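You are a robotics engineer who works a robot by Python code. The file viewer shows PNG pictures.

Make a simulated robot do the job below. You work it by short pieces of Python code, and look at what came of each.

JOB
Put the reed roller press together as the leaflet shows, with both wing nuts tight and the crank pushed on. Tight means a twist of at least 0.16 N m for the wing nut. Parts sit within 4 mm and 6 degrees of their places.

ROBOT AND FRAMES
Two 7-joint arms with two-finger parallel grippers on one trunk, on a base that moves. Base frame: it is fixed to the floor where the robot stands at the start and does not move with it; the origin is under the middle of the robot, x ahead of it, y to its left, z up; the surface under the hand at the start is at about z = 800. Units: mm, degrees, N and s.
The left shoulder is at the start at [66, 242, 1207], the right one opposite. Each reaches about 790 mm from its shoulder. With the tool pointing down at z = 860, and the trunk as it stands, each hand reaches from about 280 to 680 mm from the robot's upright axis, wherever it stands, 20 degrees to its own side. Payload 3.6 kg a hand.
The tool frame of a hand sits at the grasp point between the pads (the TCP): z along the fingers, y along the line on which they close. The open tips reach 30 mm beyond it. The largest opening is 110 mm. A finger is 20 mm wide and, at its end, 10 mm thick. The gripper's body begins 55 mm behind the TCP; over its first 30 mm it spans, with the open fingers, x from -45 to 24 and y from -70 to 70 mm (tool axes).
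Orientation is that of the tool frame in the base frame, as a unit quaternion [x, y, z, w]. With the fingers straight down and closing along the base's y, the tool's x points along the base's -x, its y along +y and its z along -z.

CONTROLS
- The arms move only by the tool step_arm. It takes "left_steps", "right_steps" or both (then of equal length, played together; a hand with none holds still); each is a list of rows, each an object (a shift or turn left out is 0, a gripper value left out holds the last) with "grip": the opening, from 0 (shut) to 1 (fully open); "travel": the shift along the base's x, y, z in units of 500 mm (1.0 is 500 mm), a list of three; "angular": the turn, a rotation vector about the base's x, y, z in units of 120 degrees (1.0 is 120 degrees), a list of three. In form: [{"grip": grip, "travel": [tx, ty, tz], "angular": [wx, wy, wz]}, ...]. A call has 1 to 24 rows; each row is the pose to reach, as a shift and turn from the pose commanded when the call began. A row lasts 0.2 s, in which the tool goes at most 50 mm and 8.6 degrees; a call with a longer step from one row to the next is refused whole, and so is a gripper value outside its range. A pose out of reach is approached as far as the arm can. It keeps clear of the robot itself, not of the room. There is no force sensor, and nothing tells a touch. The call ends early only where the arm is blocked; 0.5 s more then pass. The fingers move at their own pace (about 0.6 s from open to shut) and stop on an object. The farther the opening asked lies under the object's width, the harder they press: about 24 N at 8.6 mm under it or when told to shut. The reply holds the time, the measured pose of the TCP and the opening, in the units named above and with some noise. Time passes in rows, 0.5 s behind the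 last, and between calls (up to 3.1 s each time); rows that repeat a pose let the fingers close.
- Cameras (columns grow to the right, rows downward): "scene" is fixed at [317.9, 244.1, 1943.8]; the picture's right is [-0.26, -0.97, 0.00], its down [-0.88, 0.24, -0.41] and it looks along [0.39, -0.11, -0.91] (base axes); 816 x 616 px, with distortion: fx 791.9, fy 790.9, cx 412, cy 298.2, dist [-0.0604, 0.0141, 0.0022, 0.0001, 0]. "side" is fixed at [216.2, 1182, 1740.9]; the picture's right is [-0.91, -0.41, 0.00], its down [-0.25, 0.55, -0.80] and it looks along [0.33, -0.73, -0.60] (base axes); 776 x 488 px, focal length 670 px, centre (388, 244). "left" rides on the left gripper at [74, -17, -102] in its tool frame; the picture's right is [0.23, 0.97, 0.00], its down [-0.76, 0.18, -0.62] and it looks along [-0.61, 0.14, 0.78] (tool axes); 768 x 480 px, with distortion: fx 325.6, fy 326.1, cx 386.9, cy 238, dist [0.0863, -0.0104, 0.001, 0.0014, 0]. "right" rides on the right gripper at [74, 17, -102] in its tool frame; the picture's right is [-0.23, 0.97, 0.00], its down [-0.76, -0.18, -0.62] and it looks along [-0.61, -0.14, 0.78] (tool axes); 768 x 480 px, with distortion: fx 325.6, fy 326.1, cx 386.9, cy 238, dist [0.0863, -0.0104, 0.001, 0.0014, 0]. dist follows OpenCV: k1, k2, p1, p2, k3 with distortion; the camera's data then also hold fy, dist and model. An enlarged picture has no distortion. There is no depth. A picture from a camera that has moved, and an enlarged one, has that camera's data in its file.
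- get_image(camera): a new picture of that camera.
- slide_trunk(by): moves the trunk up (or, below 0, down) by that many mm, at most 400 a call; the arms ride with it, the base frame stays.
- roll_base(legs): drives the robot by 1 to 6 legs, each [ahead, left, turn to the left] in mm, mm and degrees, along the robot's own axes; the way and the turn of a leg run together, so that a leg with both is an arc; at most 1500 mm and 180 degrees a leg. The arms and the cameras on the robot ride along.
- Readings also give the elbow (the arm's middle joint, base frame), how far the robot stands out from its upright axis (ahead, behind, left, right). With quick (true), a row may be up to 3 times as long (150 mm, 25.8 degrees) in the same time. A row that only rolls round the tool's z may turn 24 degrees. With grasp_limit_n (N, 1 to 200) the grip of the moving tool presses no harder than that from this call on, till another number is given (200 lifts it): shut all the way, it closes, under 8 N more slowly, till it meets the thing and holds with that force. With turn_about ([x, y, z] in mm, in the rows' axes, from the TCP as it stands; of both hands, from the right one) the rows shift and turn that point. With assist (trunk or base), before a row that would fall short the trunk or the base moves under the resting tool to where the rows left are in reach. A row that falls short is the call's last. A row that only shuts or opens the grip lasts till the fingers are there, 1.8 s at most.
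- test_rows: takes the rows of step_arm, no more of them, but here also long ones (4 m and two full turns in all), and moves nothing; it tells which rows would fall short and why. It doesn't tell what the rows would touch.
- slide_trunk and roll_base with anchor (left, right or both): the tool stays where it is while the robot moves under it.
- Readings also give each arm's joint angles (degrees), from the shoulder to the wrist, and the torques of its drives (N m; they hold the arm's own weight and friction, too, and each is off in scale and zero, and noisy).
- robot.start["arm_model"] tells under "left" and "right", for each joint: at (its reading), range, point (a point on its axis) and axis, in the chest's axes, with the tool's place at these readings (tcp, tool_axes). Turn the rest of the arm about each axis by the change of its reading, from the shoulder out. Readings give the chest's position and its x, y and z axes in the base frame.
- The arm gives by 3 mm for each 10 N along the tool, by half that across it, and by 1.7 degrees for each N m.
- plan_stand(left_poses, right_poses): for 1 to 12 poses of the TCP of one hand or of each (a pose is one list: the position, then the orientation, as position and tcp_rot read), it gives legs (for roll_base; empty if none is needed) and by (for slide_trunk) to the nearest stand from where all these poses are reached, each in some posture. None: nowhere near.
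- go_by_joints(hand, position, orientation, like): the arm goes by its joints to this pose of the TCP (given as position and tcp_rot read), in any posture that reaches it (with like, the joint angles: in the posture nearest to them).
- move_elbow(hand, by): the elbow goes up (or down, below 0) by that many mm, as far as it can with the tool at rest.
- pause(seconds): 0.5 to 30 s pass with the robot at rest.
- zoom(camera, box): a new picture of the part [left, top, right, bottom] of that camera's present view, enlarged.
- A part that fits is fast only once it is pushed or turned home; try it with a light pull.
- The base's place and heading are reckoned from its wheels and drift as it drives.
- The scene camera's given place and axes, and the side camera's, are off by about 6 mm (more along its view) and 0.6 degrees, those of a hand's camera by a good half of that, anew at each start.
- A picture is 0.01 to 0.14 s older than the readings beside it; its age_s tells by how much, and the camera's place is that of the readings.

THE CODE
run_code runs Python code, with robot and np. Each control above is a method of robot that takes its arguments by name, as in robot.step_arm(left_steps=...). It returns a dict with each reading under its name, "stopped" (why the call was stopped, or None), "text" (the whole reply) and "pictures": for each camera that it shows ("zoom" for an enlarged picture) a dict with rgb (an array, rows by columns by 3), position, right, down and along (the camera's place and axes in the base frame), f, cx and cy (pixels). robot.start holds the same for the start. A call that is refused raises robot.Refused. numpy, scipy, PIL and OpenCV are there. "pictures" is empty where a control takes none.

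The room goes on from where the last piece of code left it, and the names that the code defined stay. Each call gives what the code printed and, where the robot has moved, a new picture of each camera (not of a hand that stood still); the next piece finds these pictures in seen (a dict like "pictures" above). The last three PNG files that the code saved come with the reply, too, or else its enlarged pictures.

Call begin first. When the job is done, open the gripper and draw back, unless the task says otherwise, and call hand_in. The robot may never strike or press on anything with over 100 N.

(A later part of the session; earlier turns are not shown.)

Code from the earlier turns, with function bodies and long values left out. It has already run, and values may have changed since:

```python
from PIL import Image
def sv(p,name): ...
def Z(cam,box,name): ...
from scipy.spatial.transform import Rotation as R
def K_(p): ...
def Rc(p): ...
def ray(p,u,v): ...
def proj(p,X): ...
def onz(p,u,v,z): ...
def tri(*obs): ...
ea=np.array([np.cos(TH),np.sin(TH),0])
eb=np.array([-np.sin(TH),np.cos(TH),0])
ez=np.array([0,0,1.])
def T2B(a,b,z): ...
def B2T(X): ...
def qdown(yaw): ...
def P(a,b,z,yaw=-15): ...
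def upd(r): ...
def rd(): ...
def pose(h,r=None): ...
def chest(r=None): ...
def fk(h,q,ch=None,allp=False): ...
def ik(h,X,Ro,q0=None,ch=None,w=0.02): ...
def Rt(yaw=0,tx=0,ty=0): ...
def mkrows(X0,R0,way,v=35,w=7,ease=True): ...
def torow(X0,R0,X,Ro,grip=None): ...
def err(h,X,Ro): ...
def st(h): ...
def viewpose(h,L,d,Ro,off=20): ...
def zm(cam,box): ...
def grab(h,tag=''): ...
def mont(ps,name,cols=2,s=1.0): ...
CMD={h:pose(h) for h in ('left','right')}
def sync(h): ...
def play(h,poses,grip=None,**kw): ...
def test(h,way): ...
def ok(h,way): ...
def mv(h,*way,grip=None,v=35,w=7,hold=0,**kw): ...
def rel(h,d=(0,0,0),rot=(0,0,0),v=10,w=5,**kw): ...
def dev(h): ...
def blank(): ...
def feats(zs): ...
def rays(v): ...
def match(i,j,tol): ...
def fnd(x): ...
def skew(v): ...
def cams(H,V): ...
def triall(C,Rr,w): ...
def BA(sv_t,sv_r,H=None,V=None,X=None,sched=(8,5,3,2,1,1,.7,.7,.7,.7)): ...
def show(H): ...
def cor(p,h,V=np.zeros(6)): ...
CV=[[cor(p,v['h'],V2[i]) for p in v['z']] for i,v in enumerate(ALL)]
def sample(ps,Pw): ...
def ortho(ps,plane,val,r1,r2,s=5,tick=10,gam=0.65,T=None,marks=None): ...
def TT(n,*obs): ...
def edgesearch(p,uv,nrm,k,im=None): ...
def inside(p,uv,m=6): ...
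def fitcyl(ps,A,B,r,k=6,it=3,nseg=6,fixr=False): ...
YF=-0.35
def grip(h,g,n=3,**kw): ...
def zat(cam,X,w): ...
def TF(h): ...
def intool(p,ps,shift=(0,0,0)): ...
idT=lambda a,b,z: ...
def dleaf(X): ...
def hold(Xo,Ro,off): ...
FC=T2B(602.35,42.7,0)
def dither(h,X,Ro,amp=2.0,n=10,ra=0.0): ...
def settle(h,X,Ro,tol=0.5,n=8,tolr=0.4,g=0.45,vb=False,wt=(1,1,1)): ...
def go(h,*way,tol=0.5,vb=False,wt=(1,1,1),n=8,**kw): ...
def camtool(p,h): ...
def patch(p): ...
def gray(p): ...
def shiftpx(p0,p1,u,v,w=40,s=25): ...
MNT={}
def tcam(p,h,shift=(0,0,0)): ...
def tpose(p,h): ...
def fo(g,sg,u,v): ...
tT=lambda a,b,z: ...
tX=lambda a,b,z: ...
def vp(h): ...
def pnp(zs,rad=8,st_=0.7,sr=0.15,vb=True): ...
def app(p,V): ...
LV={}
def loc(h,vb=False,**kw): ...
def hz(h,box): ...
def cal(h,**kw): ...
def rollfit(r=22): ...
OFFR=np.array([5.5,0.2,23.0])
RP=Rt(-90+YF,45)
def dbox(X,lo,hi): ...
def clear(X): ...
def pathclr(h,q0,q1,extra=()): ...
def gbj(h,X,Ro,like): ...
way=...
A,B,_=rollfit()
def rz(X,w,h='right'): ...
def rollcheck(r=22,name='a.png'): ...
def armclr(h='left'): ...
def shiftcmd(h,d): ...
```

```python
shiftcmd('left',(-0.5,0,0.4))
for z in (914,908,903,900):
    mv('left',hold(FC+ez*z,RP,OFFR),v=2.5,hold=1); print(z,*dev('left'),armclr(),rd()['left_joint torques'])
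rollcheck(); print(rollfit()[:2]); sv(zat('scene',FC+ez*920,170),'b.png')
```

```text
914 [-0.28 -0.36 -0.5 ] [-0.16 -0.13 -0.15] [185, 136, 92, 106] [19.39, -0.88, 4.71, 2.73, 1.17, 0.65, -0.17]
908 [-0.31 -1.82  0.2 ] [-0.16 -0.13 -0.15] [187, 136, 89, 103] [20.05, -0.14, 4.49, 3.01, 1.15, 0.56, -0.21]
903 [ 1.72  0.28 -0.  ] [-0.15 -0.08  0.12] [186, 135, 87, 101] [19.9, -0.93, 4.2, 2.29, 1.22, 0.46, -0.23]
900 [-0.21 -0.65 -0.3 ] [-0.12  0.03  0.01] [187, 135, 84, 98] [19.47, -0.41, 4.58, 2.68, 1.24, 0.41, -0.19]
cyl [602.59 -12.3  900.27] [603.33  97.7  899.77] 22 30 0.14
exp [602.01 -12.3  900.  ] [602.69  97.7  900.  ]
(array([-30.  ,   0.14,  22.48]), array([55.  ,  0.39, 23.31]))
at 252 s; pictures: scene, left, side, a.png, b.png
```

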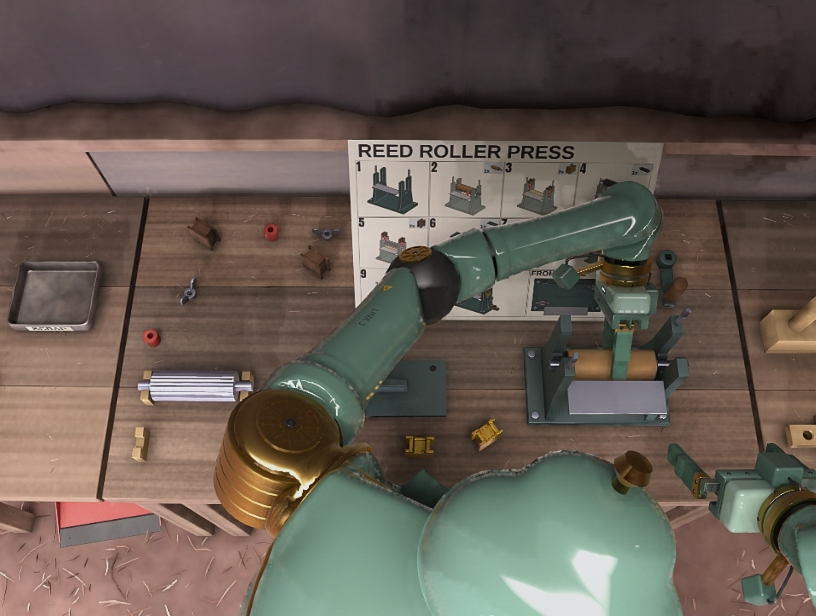

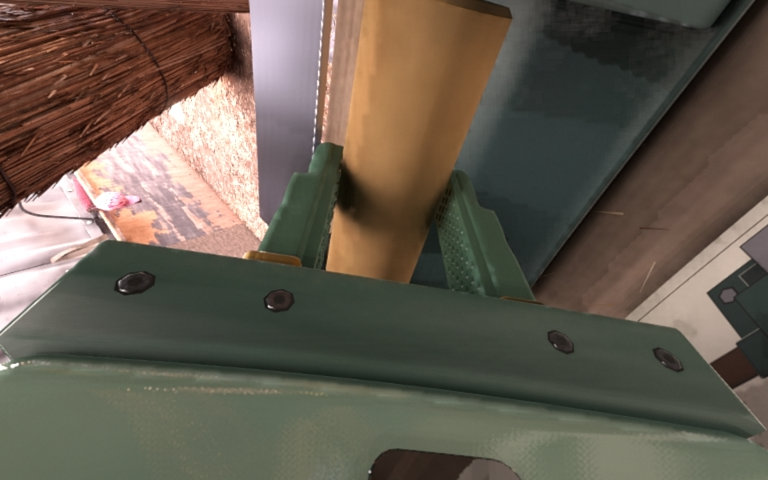

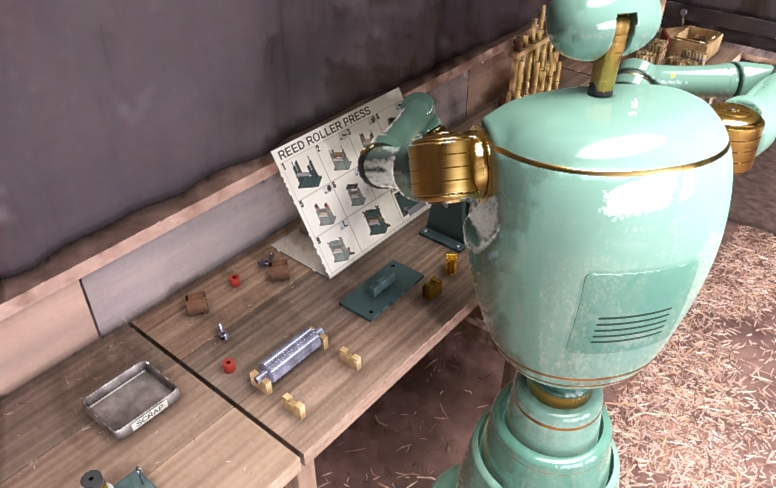

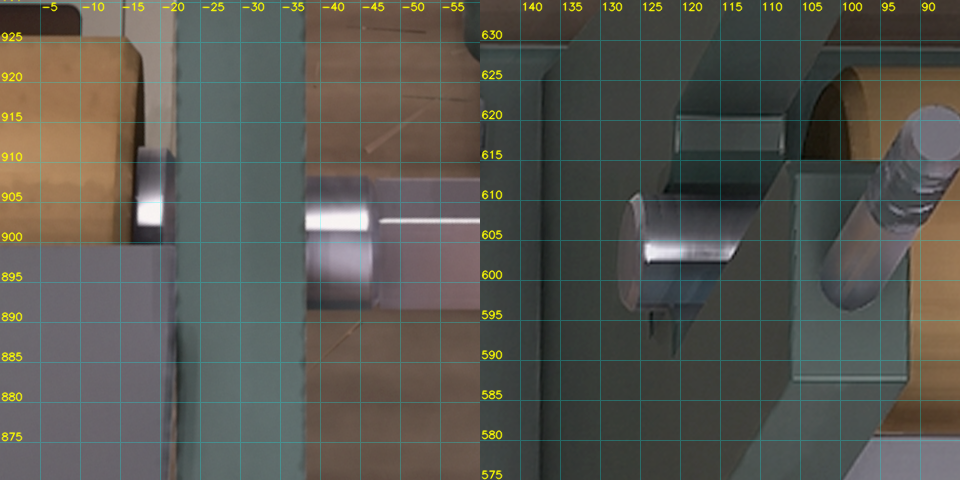

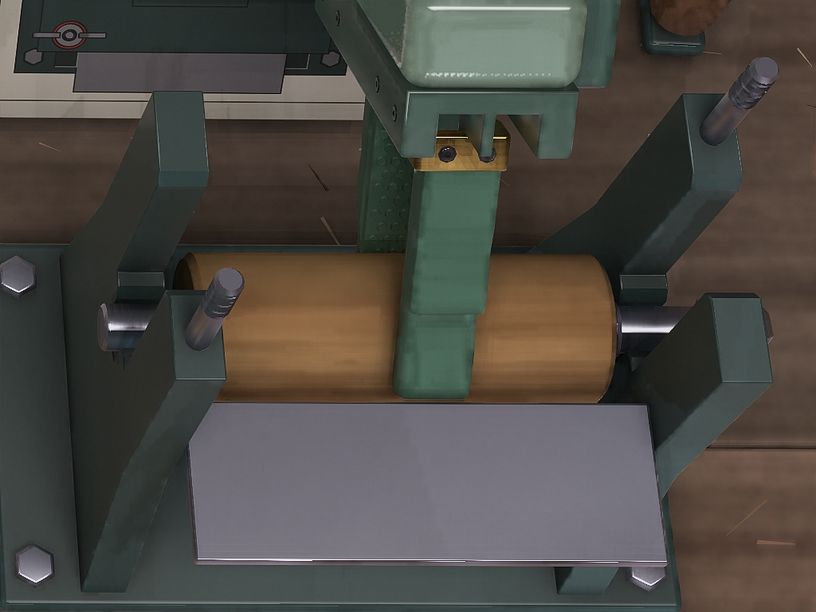

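```python
grip('left',49,3); print(rd()['left_gripper_width'])
mv('left',hold(FC+ez*900.5,RP,OFFR+[0,0,24]),v=4); print(armclr())
X,Ro=CMD['left']; mv('left',(X+ez*60,Ro),v=12)
mv('left',(T2B(620,42,1080),Rt(-90+YF,15)),v=20,w=4)
s_=zat('scene',FC+ez*920,170); r_=rz(FC+ez*900-eb*50,200)
fitcyl([s_,r_],FC+ez*900-eb*55,FC+ez*900+eb*55,22,k=6,fixr=True,nseg=10,it=4)
mont([s_,r_],'a.png',2)
```

```text
48.3
[190, 135, 79, 93]
cyl [602.72 -12.3  899.7 ] [603.34  97.7  899.72] 22 29 0.14
at 259 s; pictures: scene, left, side, a.png
```

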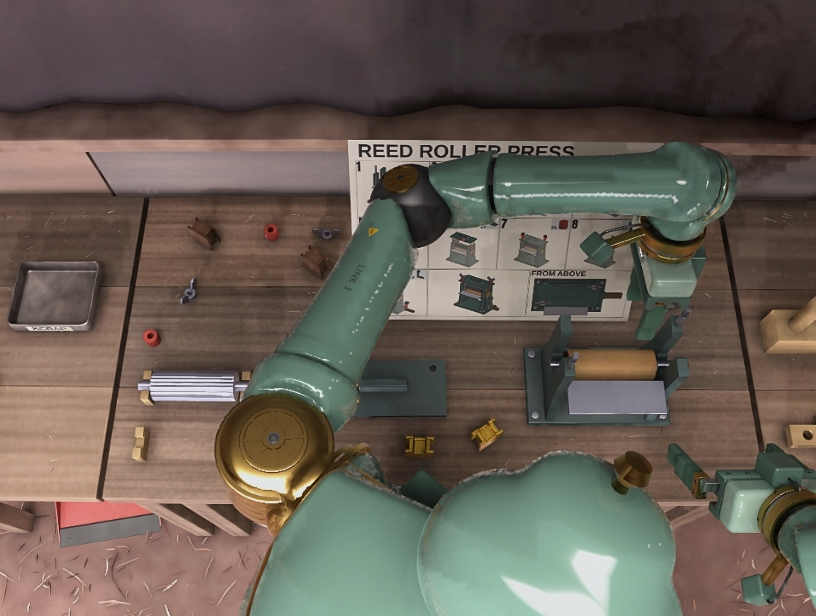

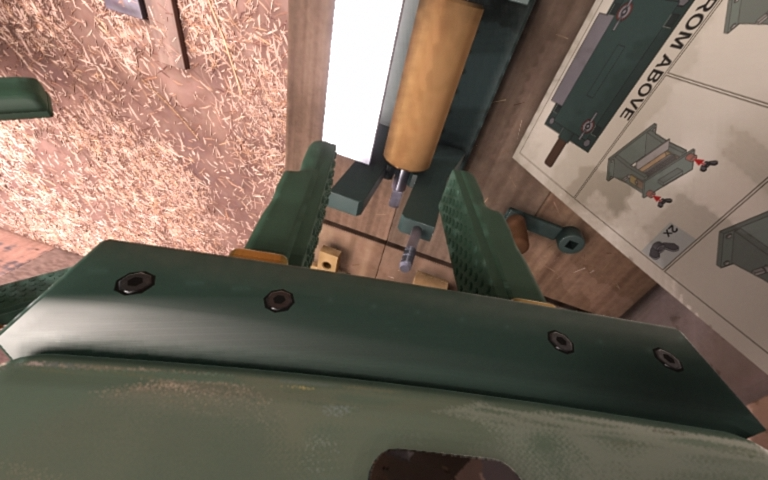

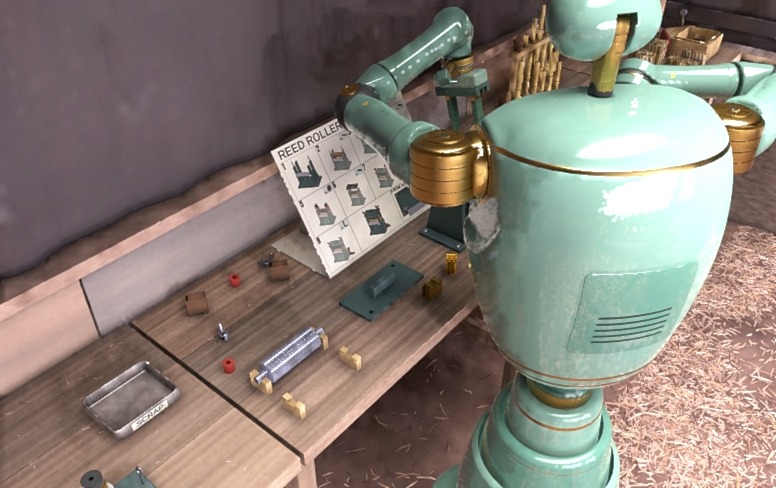

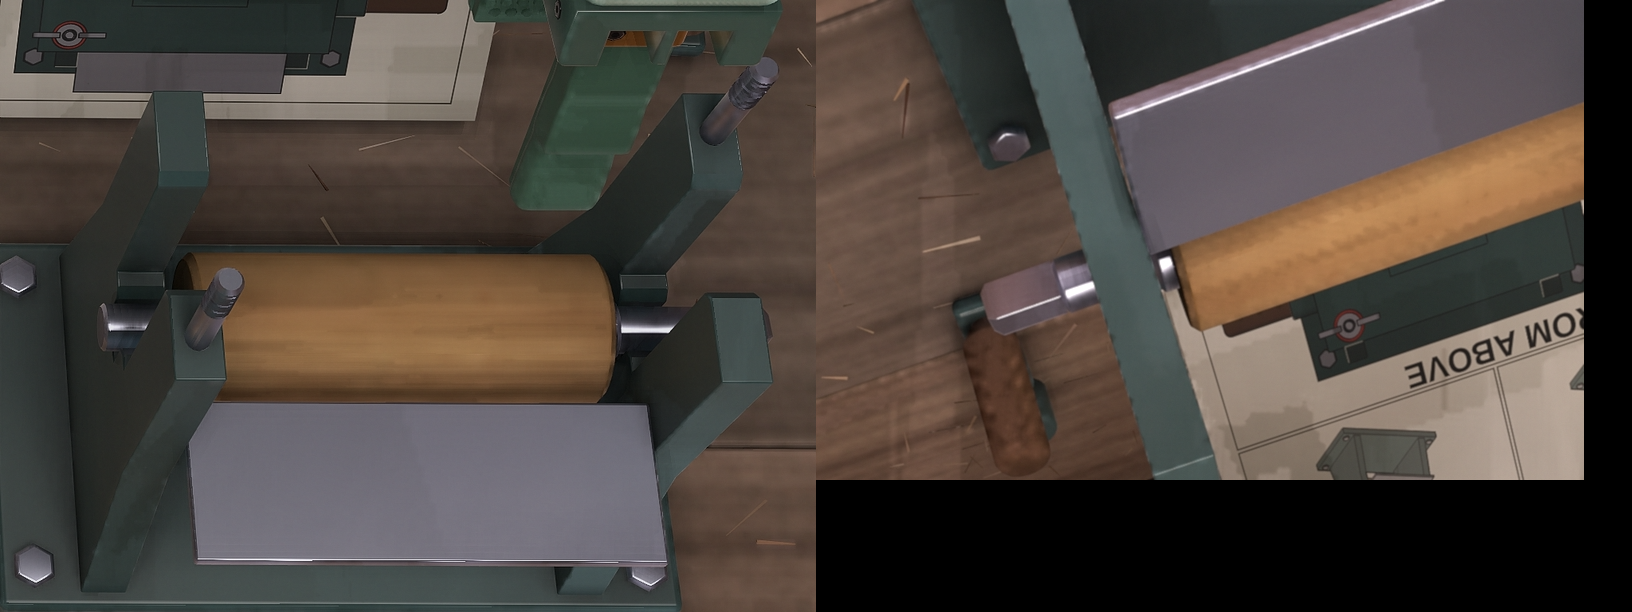

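```python
mont([CV[17][1],CV[20][1],CV[18][1],CV[19][1]],'a.png',2)
mont([zat('side',T2B(520,260,820),130),zm('scene',[520,160,656,262])],'b.png',2)
```

```text
at 259 s; pictures: a.png, b.png
```

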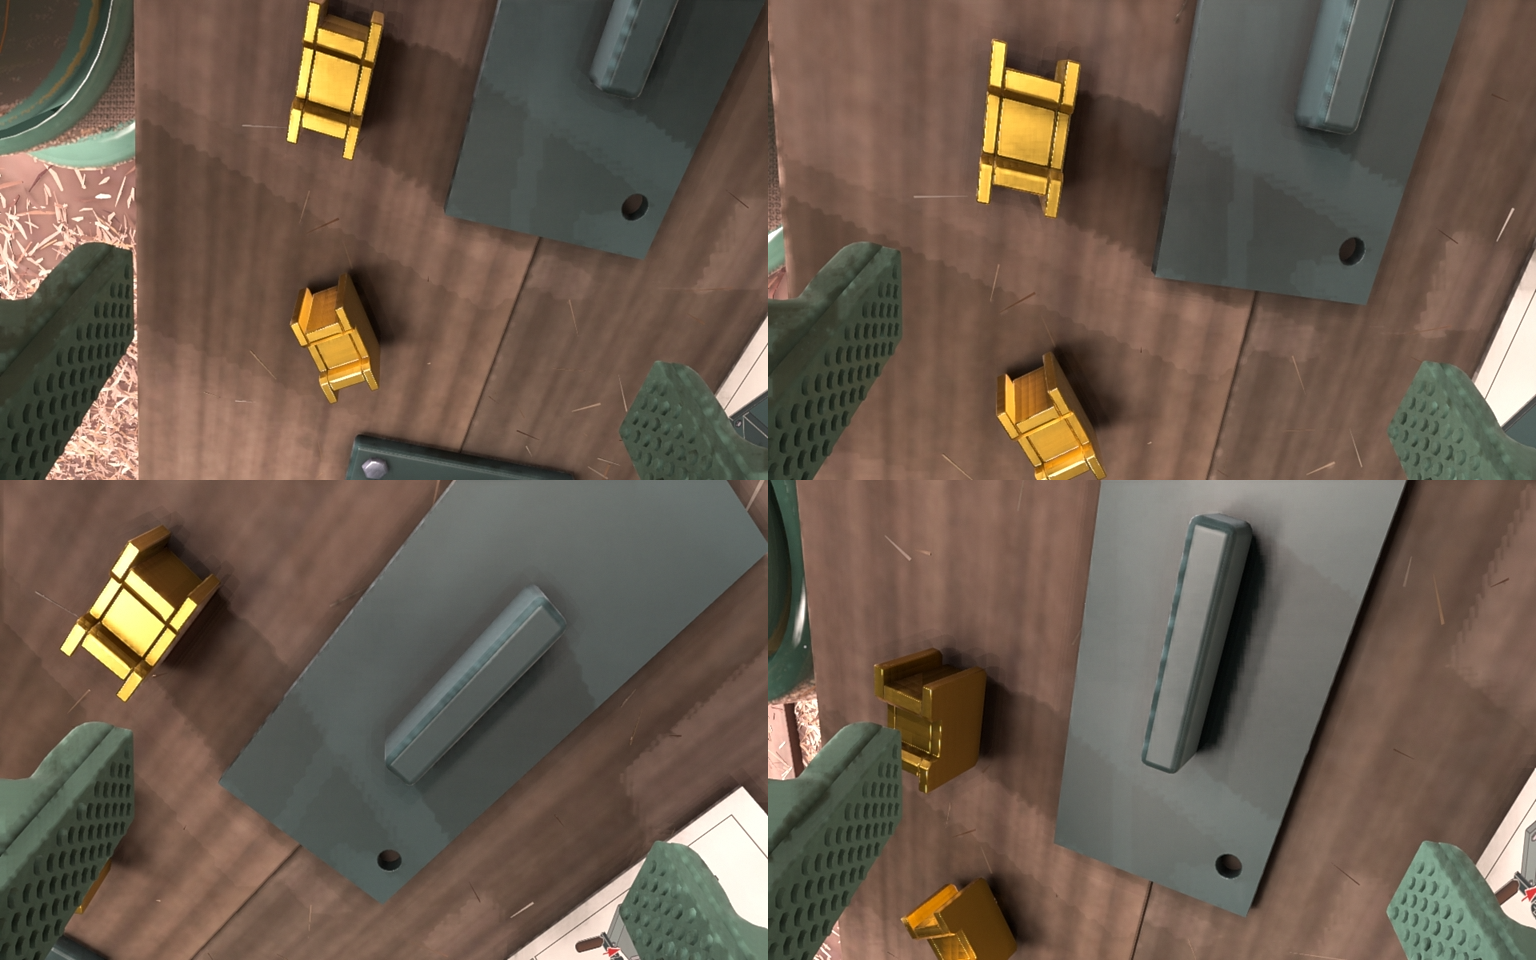

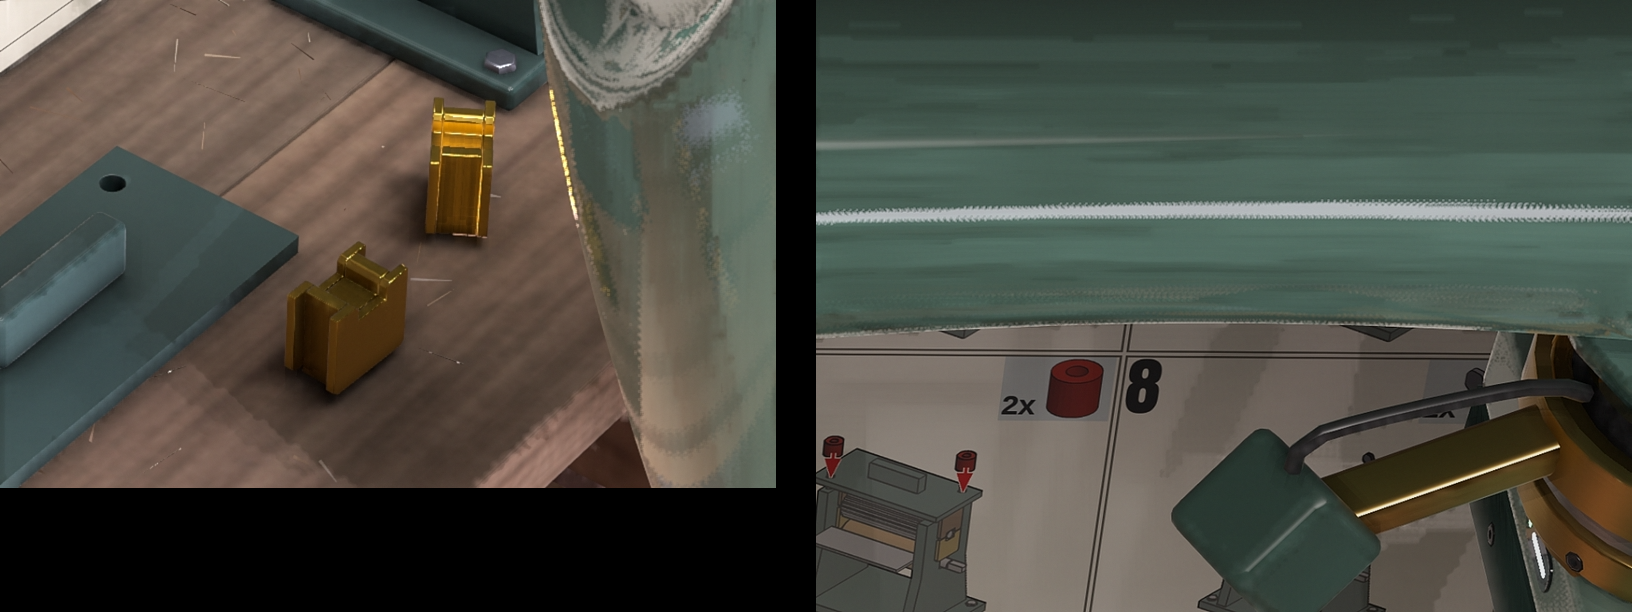

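```python
TT('b1 front right',(17,288,141),(20,977-768,202),(18,62,650-480))
TT('b1 back right',(17,352,158),(20,1055-768,216),(18,124,700-480))
TT('b1 front left',(20,993-768,39),(18,128,541-480))
TT('b1 back left',(17,383,13),(20,1078-768,63),(18,205,598-480))
mont([ortho(CV[i],'z',842,(280,335),(495,535),9,5,gam=1) for i in (17,20,32)]+[ortho(CV[i],'z',842,(185,240),(505,555),9,5,gam=1) for i in (17,15,32)],'a.png',3)
```

```text
b1 front right [495.29 285.71 836.97] [0.1, 0.3, 0.2]
b1 back right [516.98 285.75 839.06] [0.3, 0.1, 0.3]
b1 front left [496.86 325.65 839.92] [0.1, 0.1]
b1 back left [519.26 325.61 831.62] [1.4, 1.0, 0.4]
at 259 s; pictures: a.png
```

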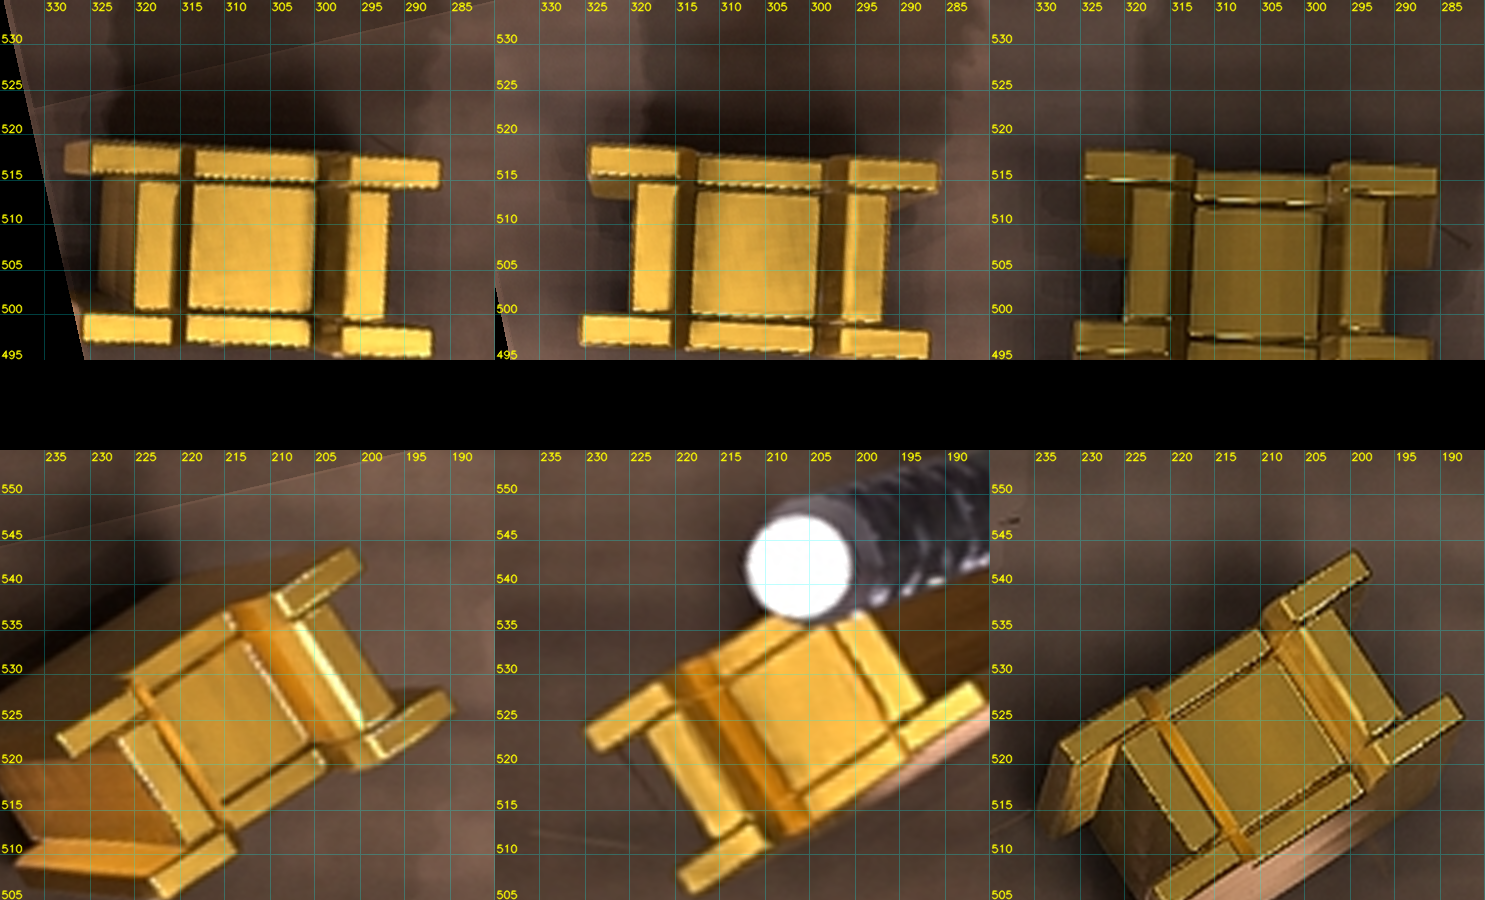

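```python
mv('left',(T2B(600,230,1090),Rt(-90)),v=25)
r=upd(robot.slide_trunk(by=80)); sync('left'); sync('right'); st('left'); st('right')
RV=(T2B(405,-60,1075),Rt(-2,-12,-38)); t=test('right',[RV]); print(t[:200])
if t.startswith('every'): mv('right',RV)
mv('left',(T2B(545,270,960),Rt(-90,0,0)),v=25); st('left')
Rv=Rt(-90,0,10); X=T2B(510,306,838+190)-Rv.apply(MNT['left'][0]); print(B2T(X)); mv('left',(X,Rv),v=15); cal('left'); st('left')
B1=rz(T2B(507,306,838),160,'left'); B2=rz(T2B(525,210,838),160,'left')
mont([ortho(B1,'z',838.5,(280,332),(490,525),12,5,gam=1),ortho(B2,'z',838.5,(185,240),(500,550),10,5,gam=1)],'a.png',2)
```

```text
left abz [ 600.04  228.38 1169.2 ] w 49.0 q [109.1, 53.1, -93.0, 128.6, 139.1, -111.7, 61.5] tq [12.84, -0.93, 5.24, -2.16, 0.21, -0.06, -0.15] elb [ 693.  504. 1346.]
right abz [ 430.5   -41.08 1148.9 ] w 110.1 q [84.7, 57.1, -79.7, 138.8, -133.9, 71.1, -151.7] tq [13.59, 1.48, 5.61, 1.67, -0.51, -0.54, -0.03] elb [  74. -231. 1266.]
every row is in reach
OFF [-2.99 -1.26  1.2 ] [ 0.02 -0.16  0.21]
left abz [542.01 268.74 961.2 ] w 49.0 q [75.4, 53.7, -103.8, 136.6, 89.5, -94.7, 65.3] tq [10.49, 2.07, 4.15, 1.67, 0.07, 0.06, -0.2] elb [ 689.  509. 1222.]
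[527.06 256.65 917.69]
cal 38 [-1.66  1.82  0.23] [-0.17  0.28  0.26]
left abz [526.1  257.44 918.3 ] w 49.0 q [73.3, 41.8, -107.9, 126.2, 94.9, -99.0, 70.0] tq [11.64, 1.05, 3.95, 1.91, 0.15, -0.05, -0.21] elb [ 687.  451. 1194.]
at 269 s; pictures: scene, right, left, side, a.png
```

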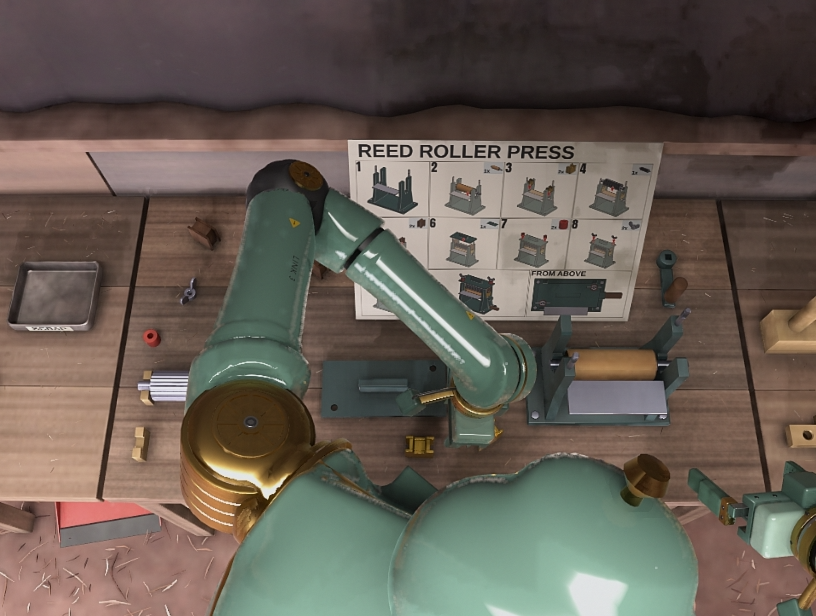

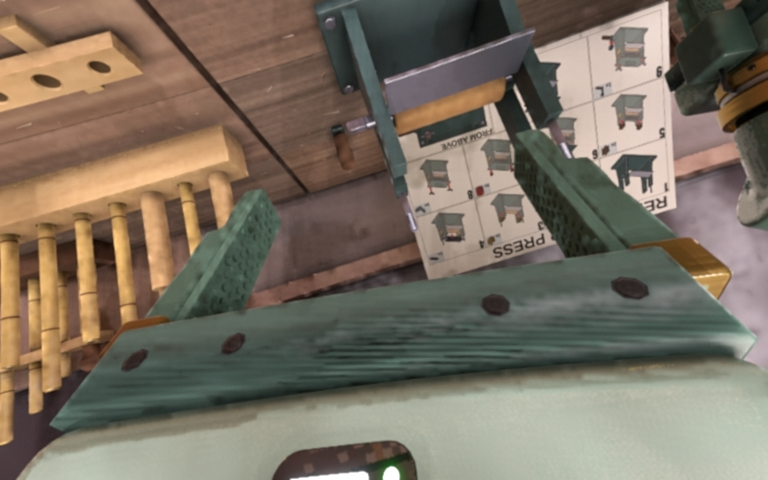

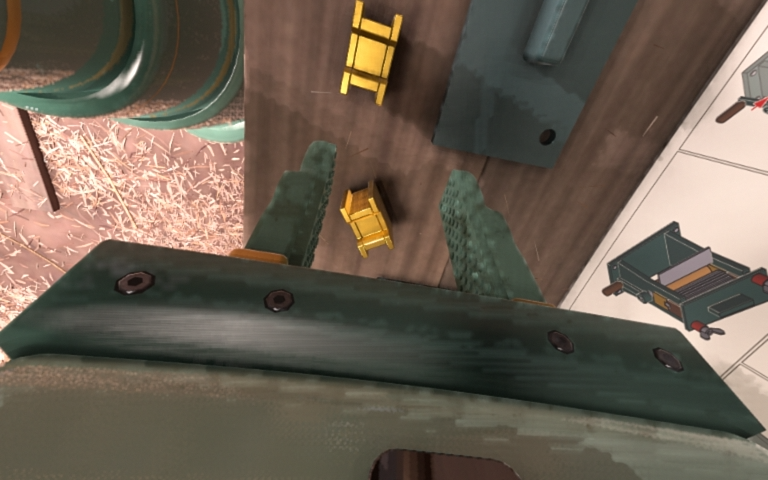

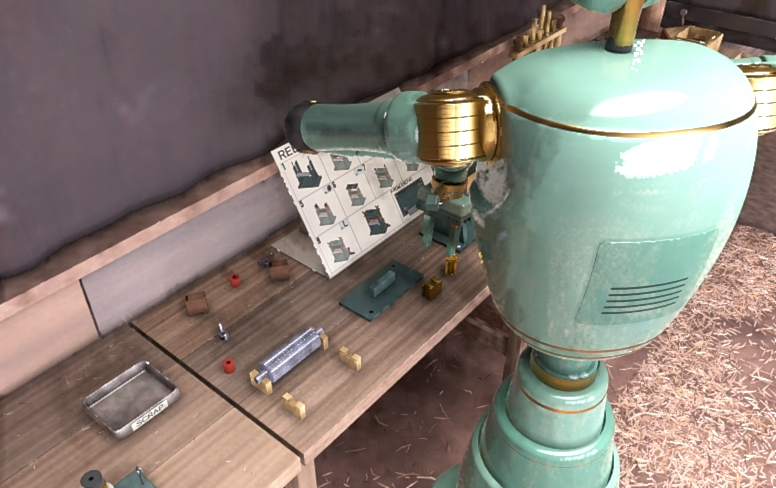

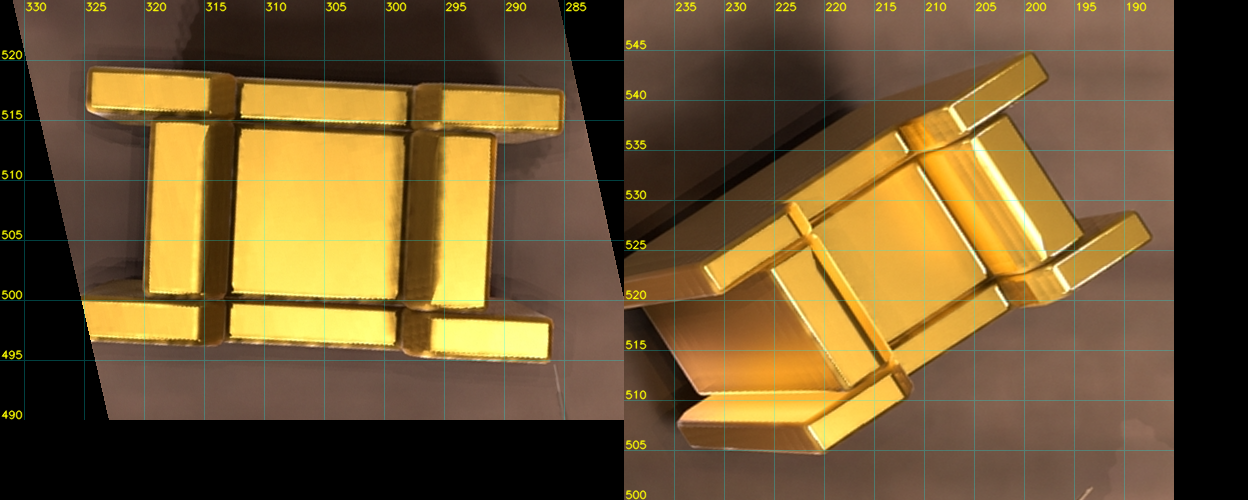

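```python
def Rz(d): return R.from_euler('z',d,degrees=True)
def tipat(Xtip,Ro): return (Xtip-Ro.apply([0,0,30.]),Ro)
SR=T2B(601.9,-30.3,0); SL=T2B(602.8,115.75,0)
RBR=Rt(YF,0,-20); RBL=Rt(YF,0,12)
for nm,S_,Ro in (('R',SR,RBR),('L',SL,RBL)):
    for z in (1040,930): print(nm,z,*[np.round(x) for x in ik('left',*tipat(S_+ez*z,Ro),[110,10,-110,80,130,-90,130])])
Bt=T2B(524.75,209.75,838.5); Rg=Rt(-57.2,0,-20)
grip('left',42)
mv('left',tipat(Bt+ez*30,Rg),v=15,w=6); cal('left'); st('left')
mv('left',tipat(Bt-ez*16,Rg),v=8); X,Ro=loc('left',vb=True); print(B2T(X-CMD['left'][0]))
p0=hz('left',[280,80,500,218])
grip('left',0,4); st('left'); p1=hz('left',[280,80,500,218])
mont([p0,p1],'a.png',2)
```

```text
R 1040 [ 108.   -2. -118.   78.  118.  -89.  144.] 0.0
R 930 [  94.   -6. -123.   70.  106.  -81.  143.] 0.0
L 1040 [ 105.   33. -111.  101.  133.  -84.  126.] 0.0
L 930 [  91.   30. -114.   95.  119.  -74.  120.] 0.0
cal 44 [ 1.26 -0.59  0.34] [ 0.13 -0.01  0.03]
left abz [521.51 217.38 898.  ] w 42.2 q [57.0, 45.7, -103.0, 132.2, 50.9, -91.3, 107.1] tq [9.16, 2.18, 3.68, 3.21, -0.19, 0.05, -0.18] elb [ 665.  491. 1142.]
loc left 9 [-0.31  0.56  0.13] [-0.11 -0.16  0.08]
[-1.09 -0.13  0.14]
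left abz [518.82 216.97 850.9 ] w 0.0 q [53.0, 43.2, -105.7, 123.9, 42.7, -83.8, 105.1] tq [9.53, 2.19, 3.03, 3.22, -0.13, -0.04, -0.23] elb [ 651.  486. 1128.]
at 276 s; pictures: scene, left, side, a.png
```

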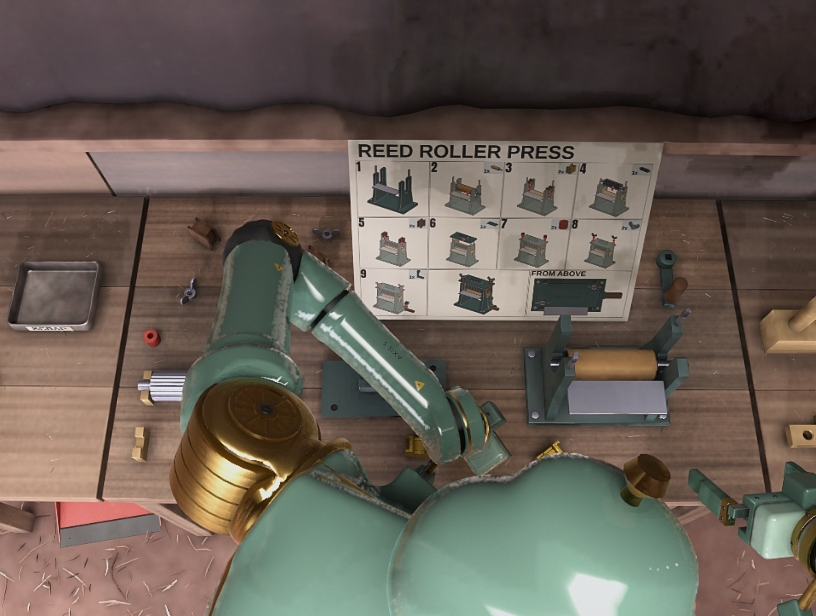

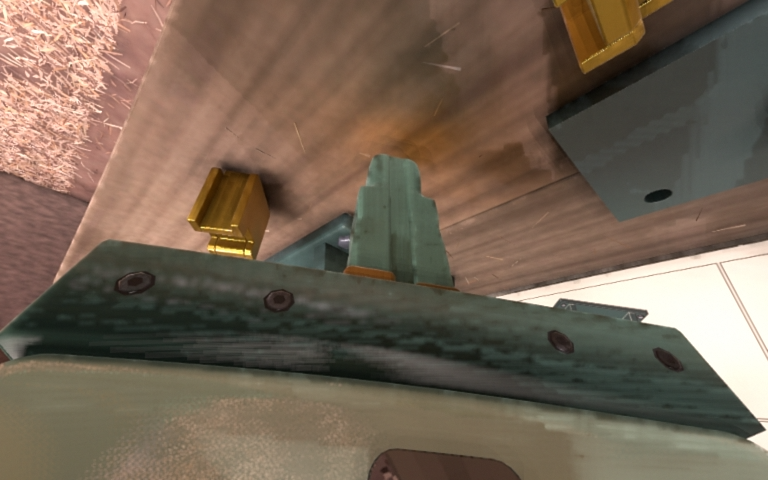

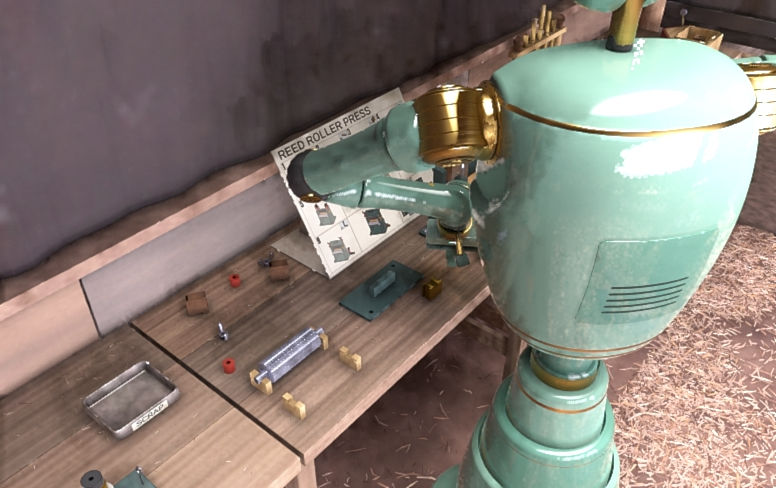

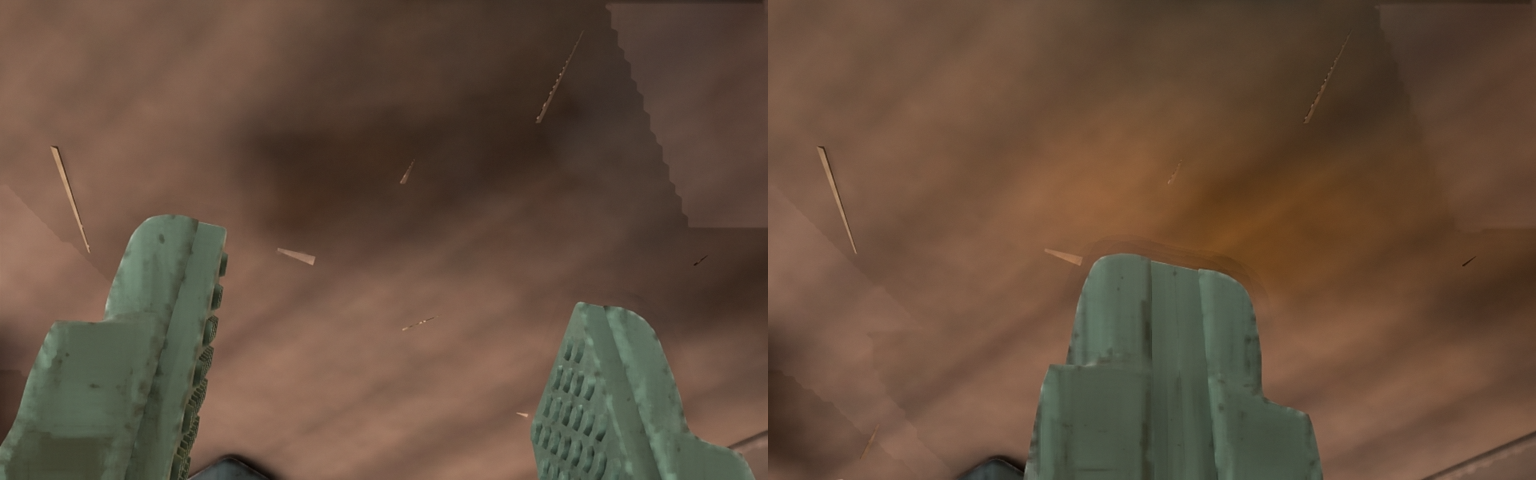

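```python
import os,glob
fs=sorted(glob.glob('*_zoom.png'),key=os.path.getmtime); print(fs[-12:])
old=[np.array(Image.open(f).convert('RGB')) for f in (fs[-10],fs[-7],fs[-4])]
grip('left',42); mv('left',tipat(Bt+ez*70,Rg),v=15); cal('left')
mont(old,'a.png',3,0.66)
mont([zat('scene',T2B(500,140,820),170),LV['leftz'][0]],'b.png',2)
```

```text
[]
Traceback (most recent call last):
  File "code55", line 4, in <module>
    old=[np.array(Image.open(f).convert('RGB')) for f in (fs[-10],fs[-7],fs[-4])]
                                                          ~~^^^^^
IndexError: list index out of range
at 276 s; pictures: none, as the robot has not moved
```

```python
print(os.getcwd(),os.listdir('.')[:20])
grip('left',42); mv('left',tipat(Bt+ez*70,Rg),v=15); cal('left')
mont([zat('scene',T2B(500,140,820),170),rz(T2B(490,125,820),256,'left')],'b.png',2)
```

```text
/workdir/runs/start0 ['now.json', '.link', '.new', 'a.png', '.mark', 'c.png', 'v13.png', '.shown', 'v10.png', 'printed.txt', 'pics', 'v9.png', 'v8.png', 'v15.png', 'b.png']
cal 116 [-0.08 -0.12  0.71] [0.12 0.1  0.04]
at 279 s; pictures: scene, left, side, b.png
```

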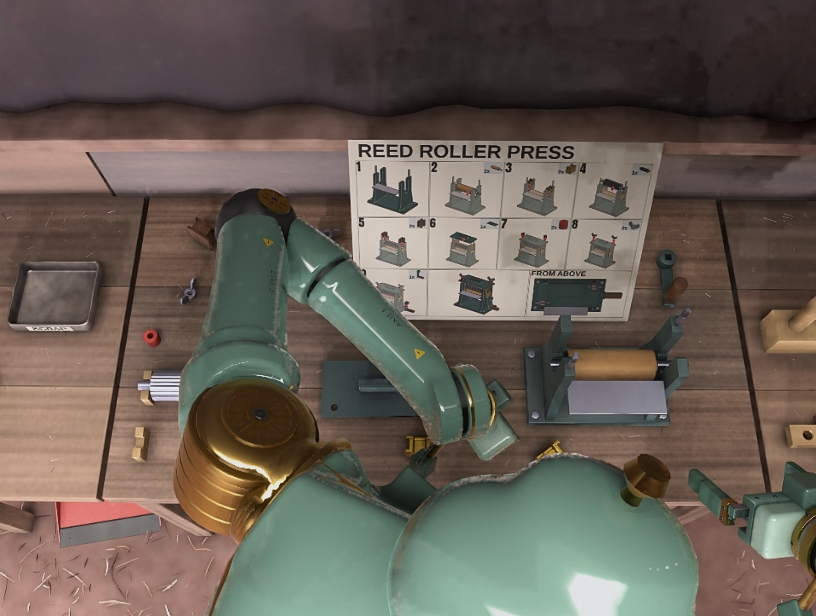

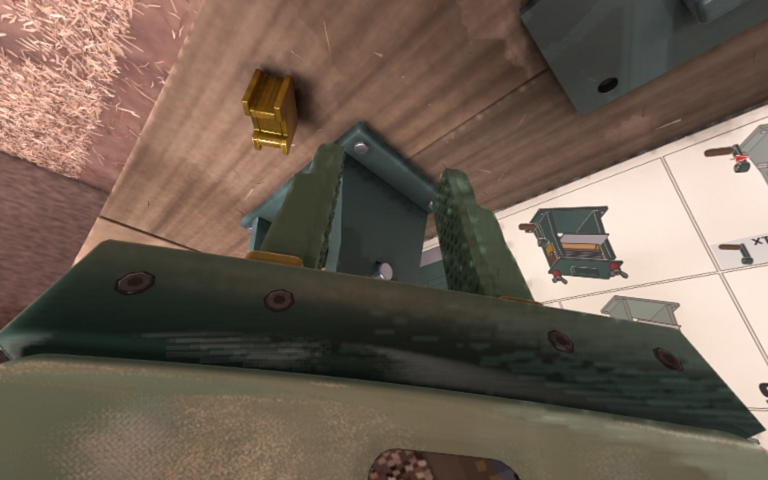

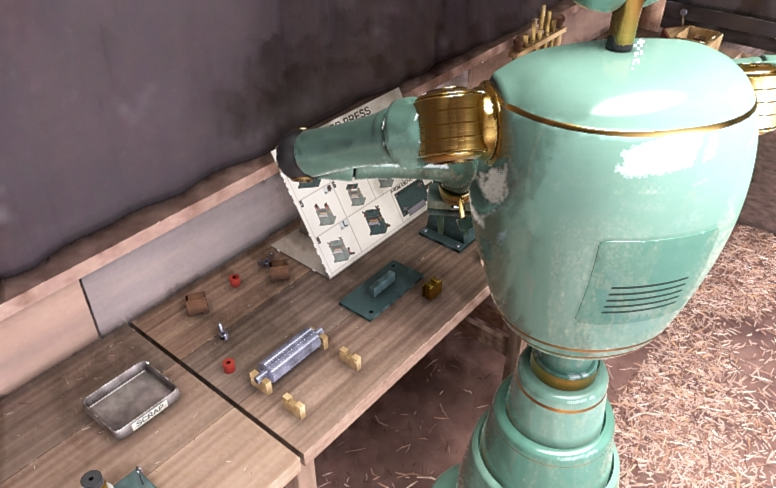

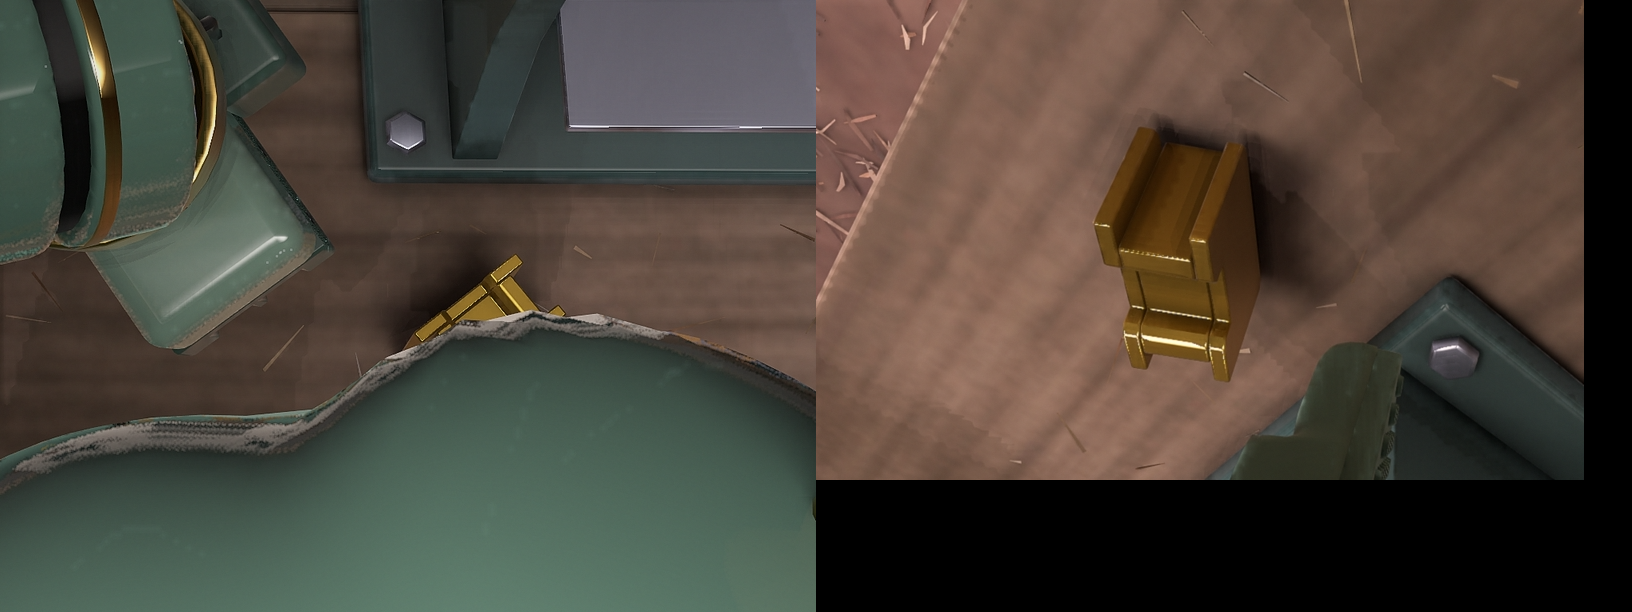

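```python
fs=sorted(glob.glob('pics/*_zoom.png'),key=lambda f:int(os.path.basename(f).split('_')[0])); print(fs[-16:])
mont([np.array(Image.open(f).convert('RGB')) for f in (fs[-12],fs[-9])],'a.png',2,0.8)
B2=rz(T2B(490,125,825),200,'left')
mont([ortho(B2,'z',838.5,(95,150),(465,520),10,5,gam=.8),ortho(zat('scene',T2B(500,125,830),136),'z',838.5,(95,150),(465,520),10,5,gam=.8)],'b.png',2)
```

```text
['pics/722_zoom.png', 'pics/724_zoom.png', 'pics/726_zoom.png', 'pics/731_zoom.png', 'pics/732_zoom.png', 'pics/733_zoom.png', 'pics/736_zoom.png', 'pics/737_zoom.png', 'pics/738_zoom.png', 'pics/739_zoom.png', 'pics/741_zoom.png', 'pics/746_zoom.png', 'pics/747_zoom.png', 'pics/748_zoom.png', 'pics/750_zoom.png', 'pics/752_zoom.png']
at 279 s; pictures: a.png, b.png
```

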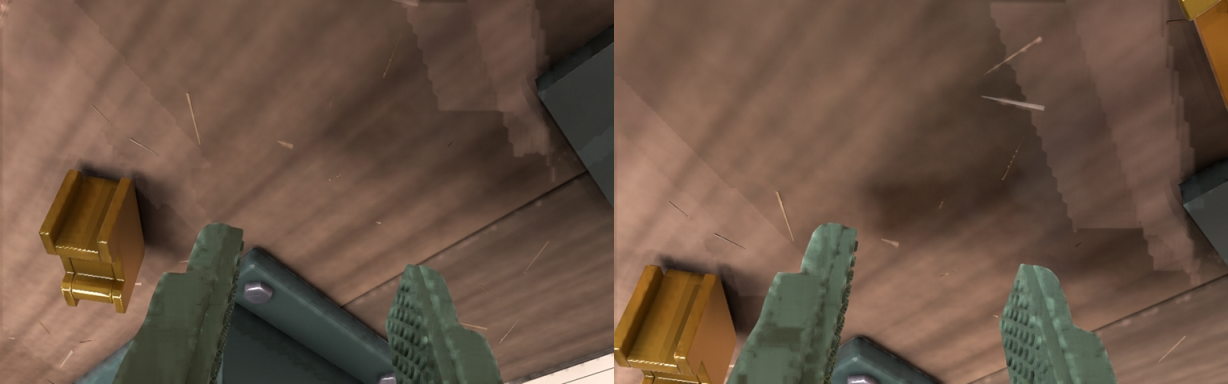

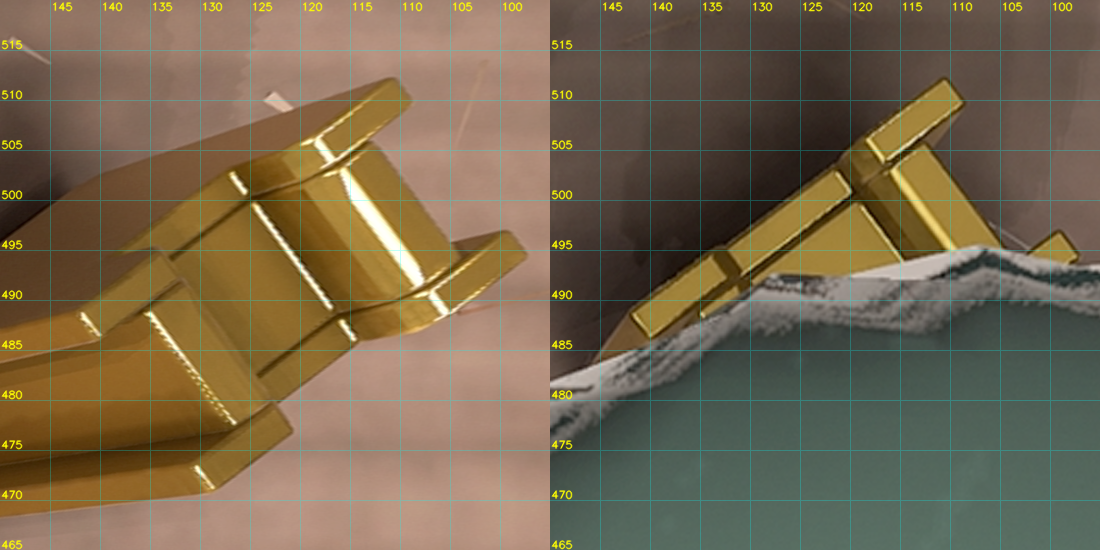

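```python
Bt=T2B(491.55,119.65,838.5); Rg=Rt(-53.3,0,-20)
print(test('left',[tipat(Bt+ez*60,Rg),tipat(Bt-ez*16,Rg)]))
mv('left',tipat(T2B(490,160,900),Rg),tipat(Bt+ez*25,Rg),v=15); cal('left'); st('left')
def BF(C,yaw):
    "frame of a part: long axis 'b' turned by yaw from the bench's b"
    M_=Rz(yaw).as_matrix(); return lambda a,b,z: C+M_@T2B(a,b,z)
p=rz(Bt,200,'left')
mont([p,ortho(p,'z',0,(-28,28),(-22,22),10,5,gam=.8,T=BF(Bt,36.7),marks=[(-20,20,-11.5,11.5)])],'a.png',2)
```

```text
every row is in reach
cal 27 [-1.61  0.92 -0.49] [ 0.02 -0.3  -0.39]
left abz [484.93 127.87 892.3 ] w 42.5 q [57.7, 25.9, -100.3, 118.7, 59.2, -99.9, 116.7] tq [11.09, -1.16, 4.46, 2.57, -0.24, -0.01, -0.26] elb [ 640.  388. 1115.]
at 282 s; pictures: scene, left, side, a.png
```

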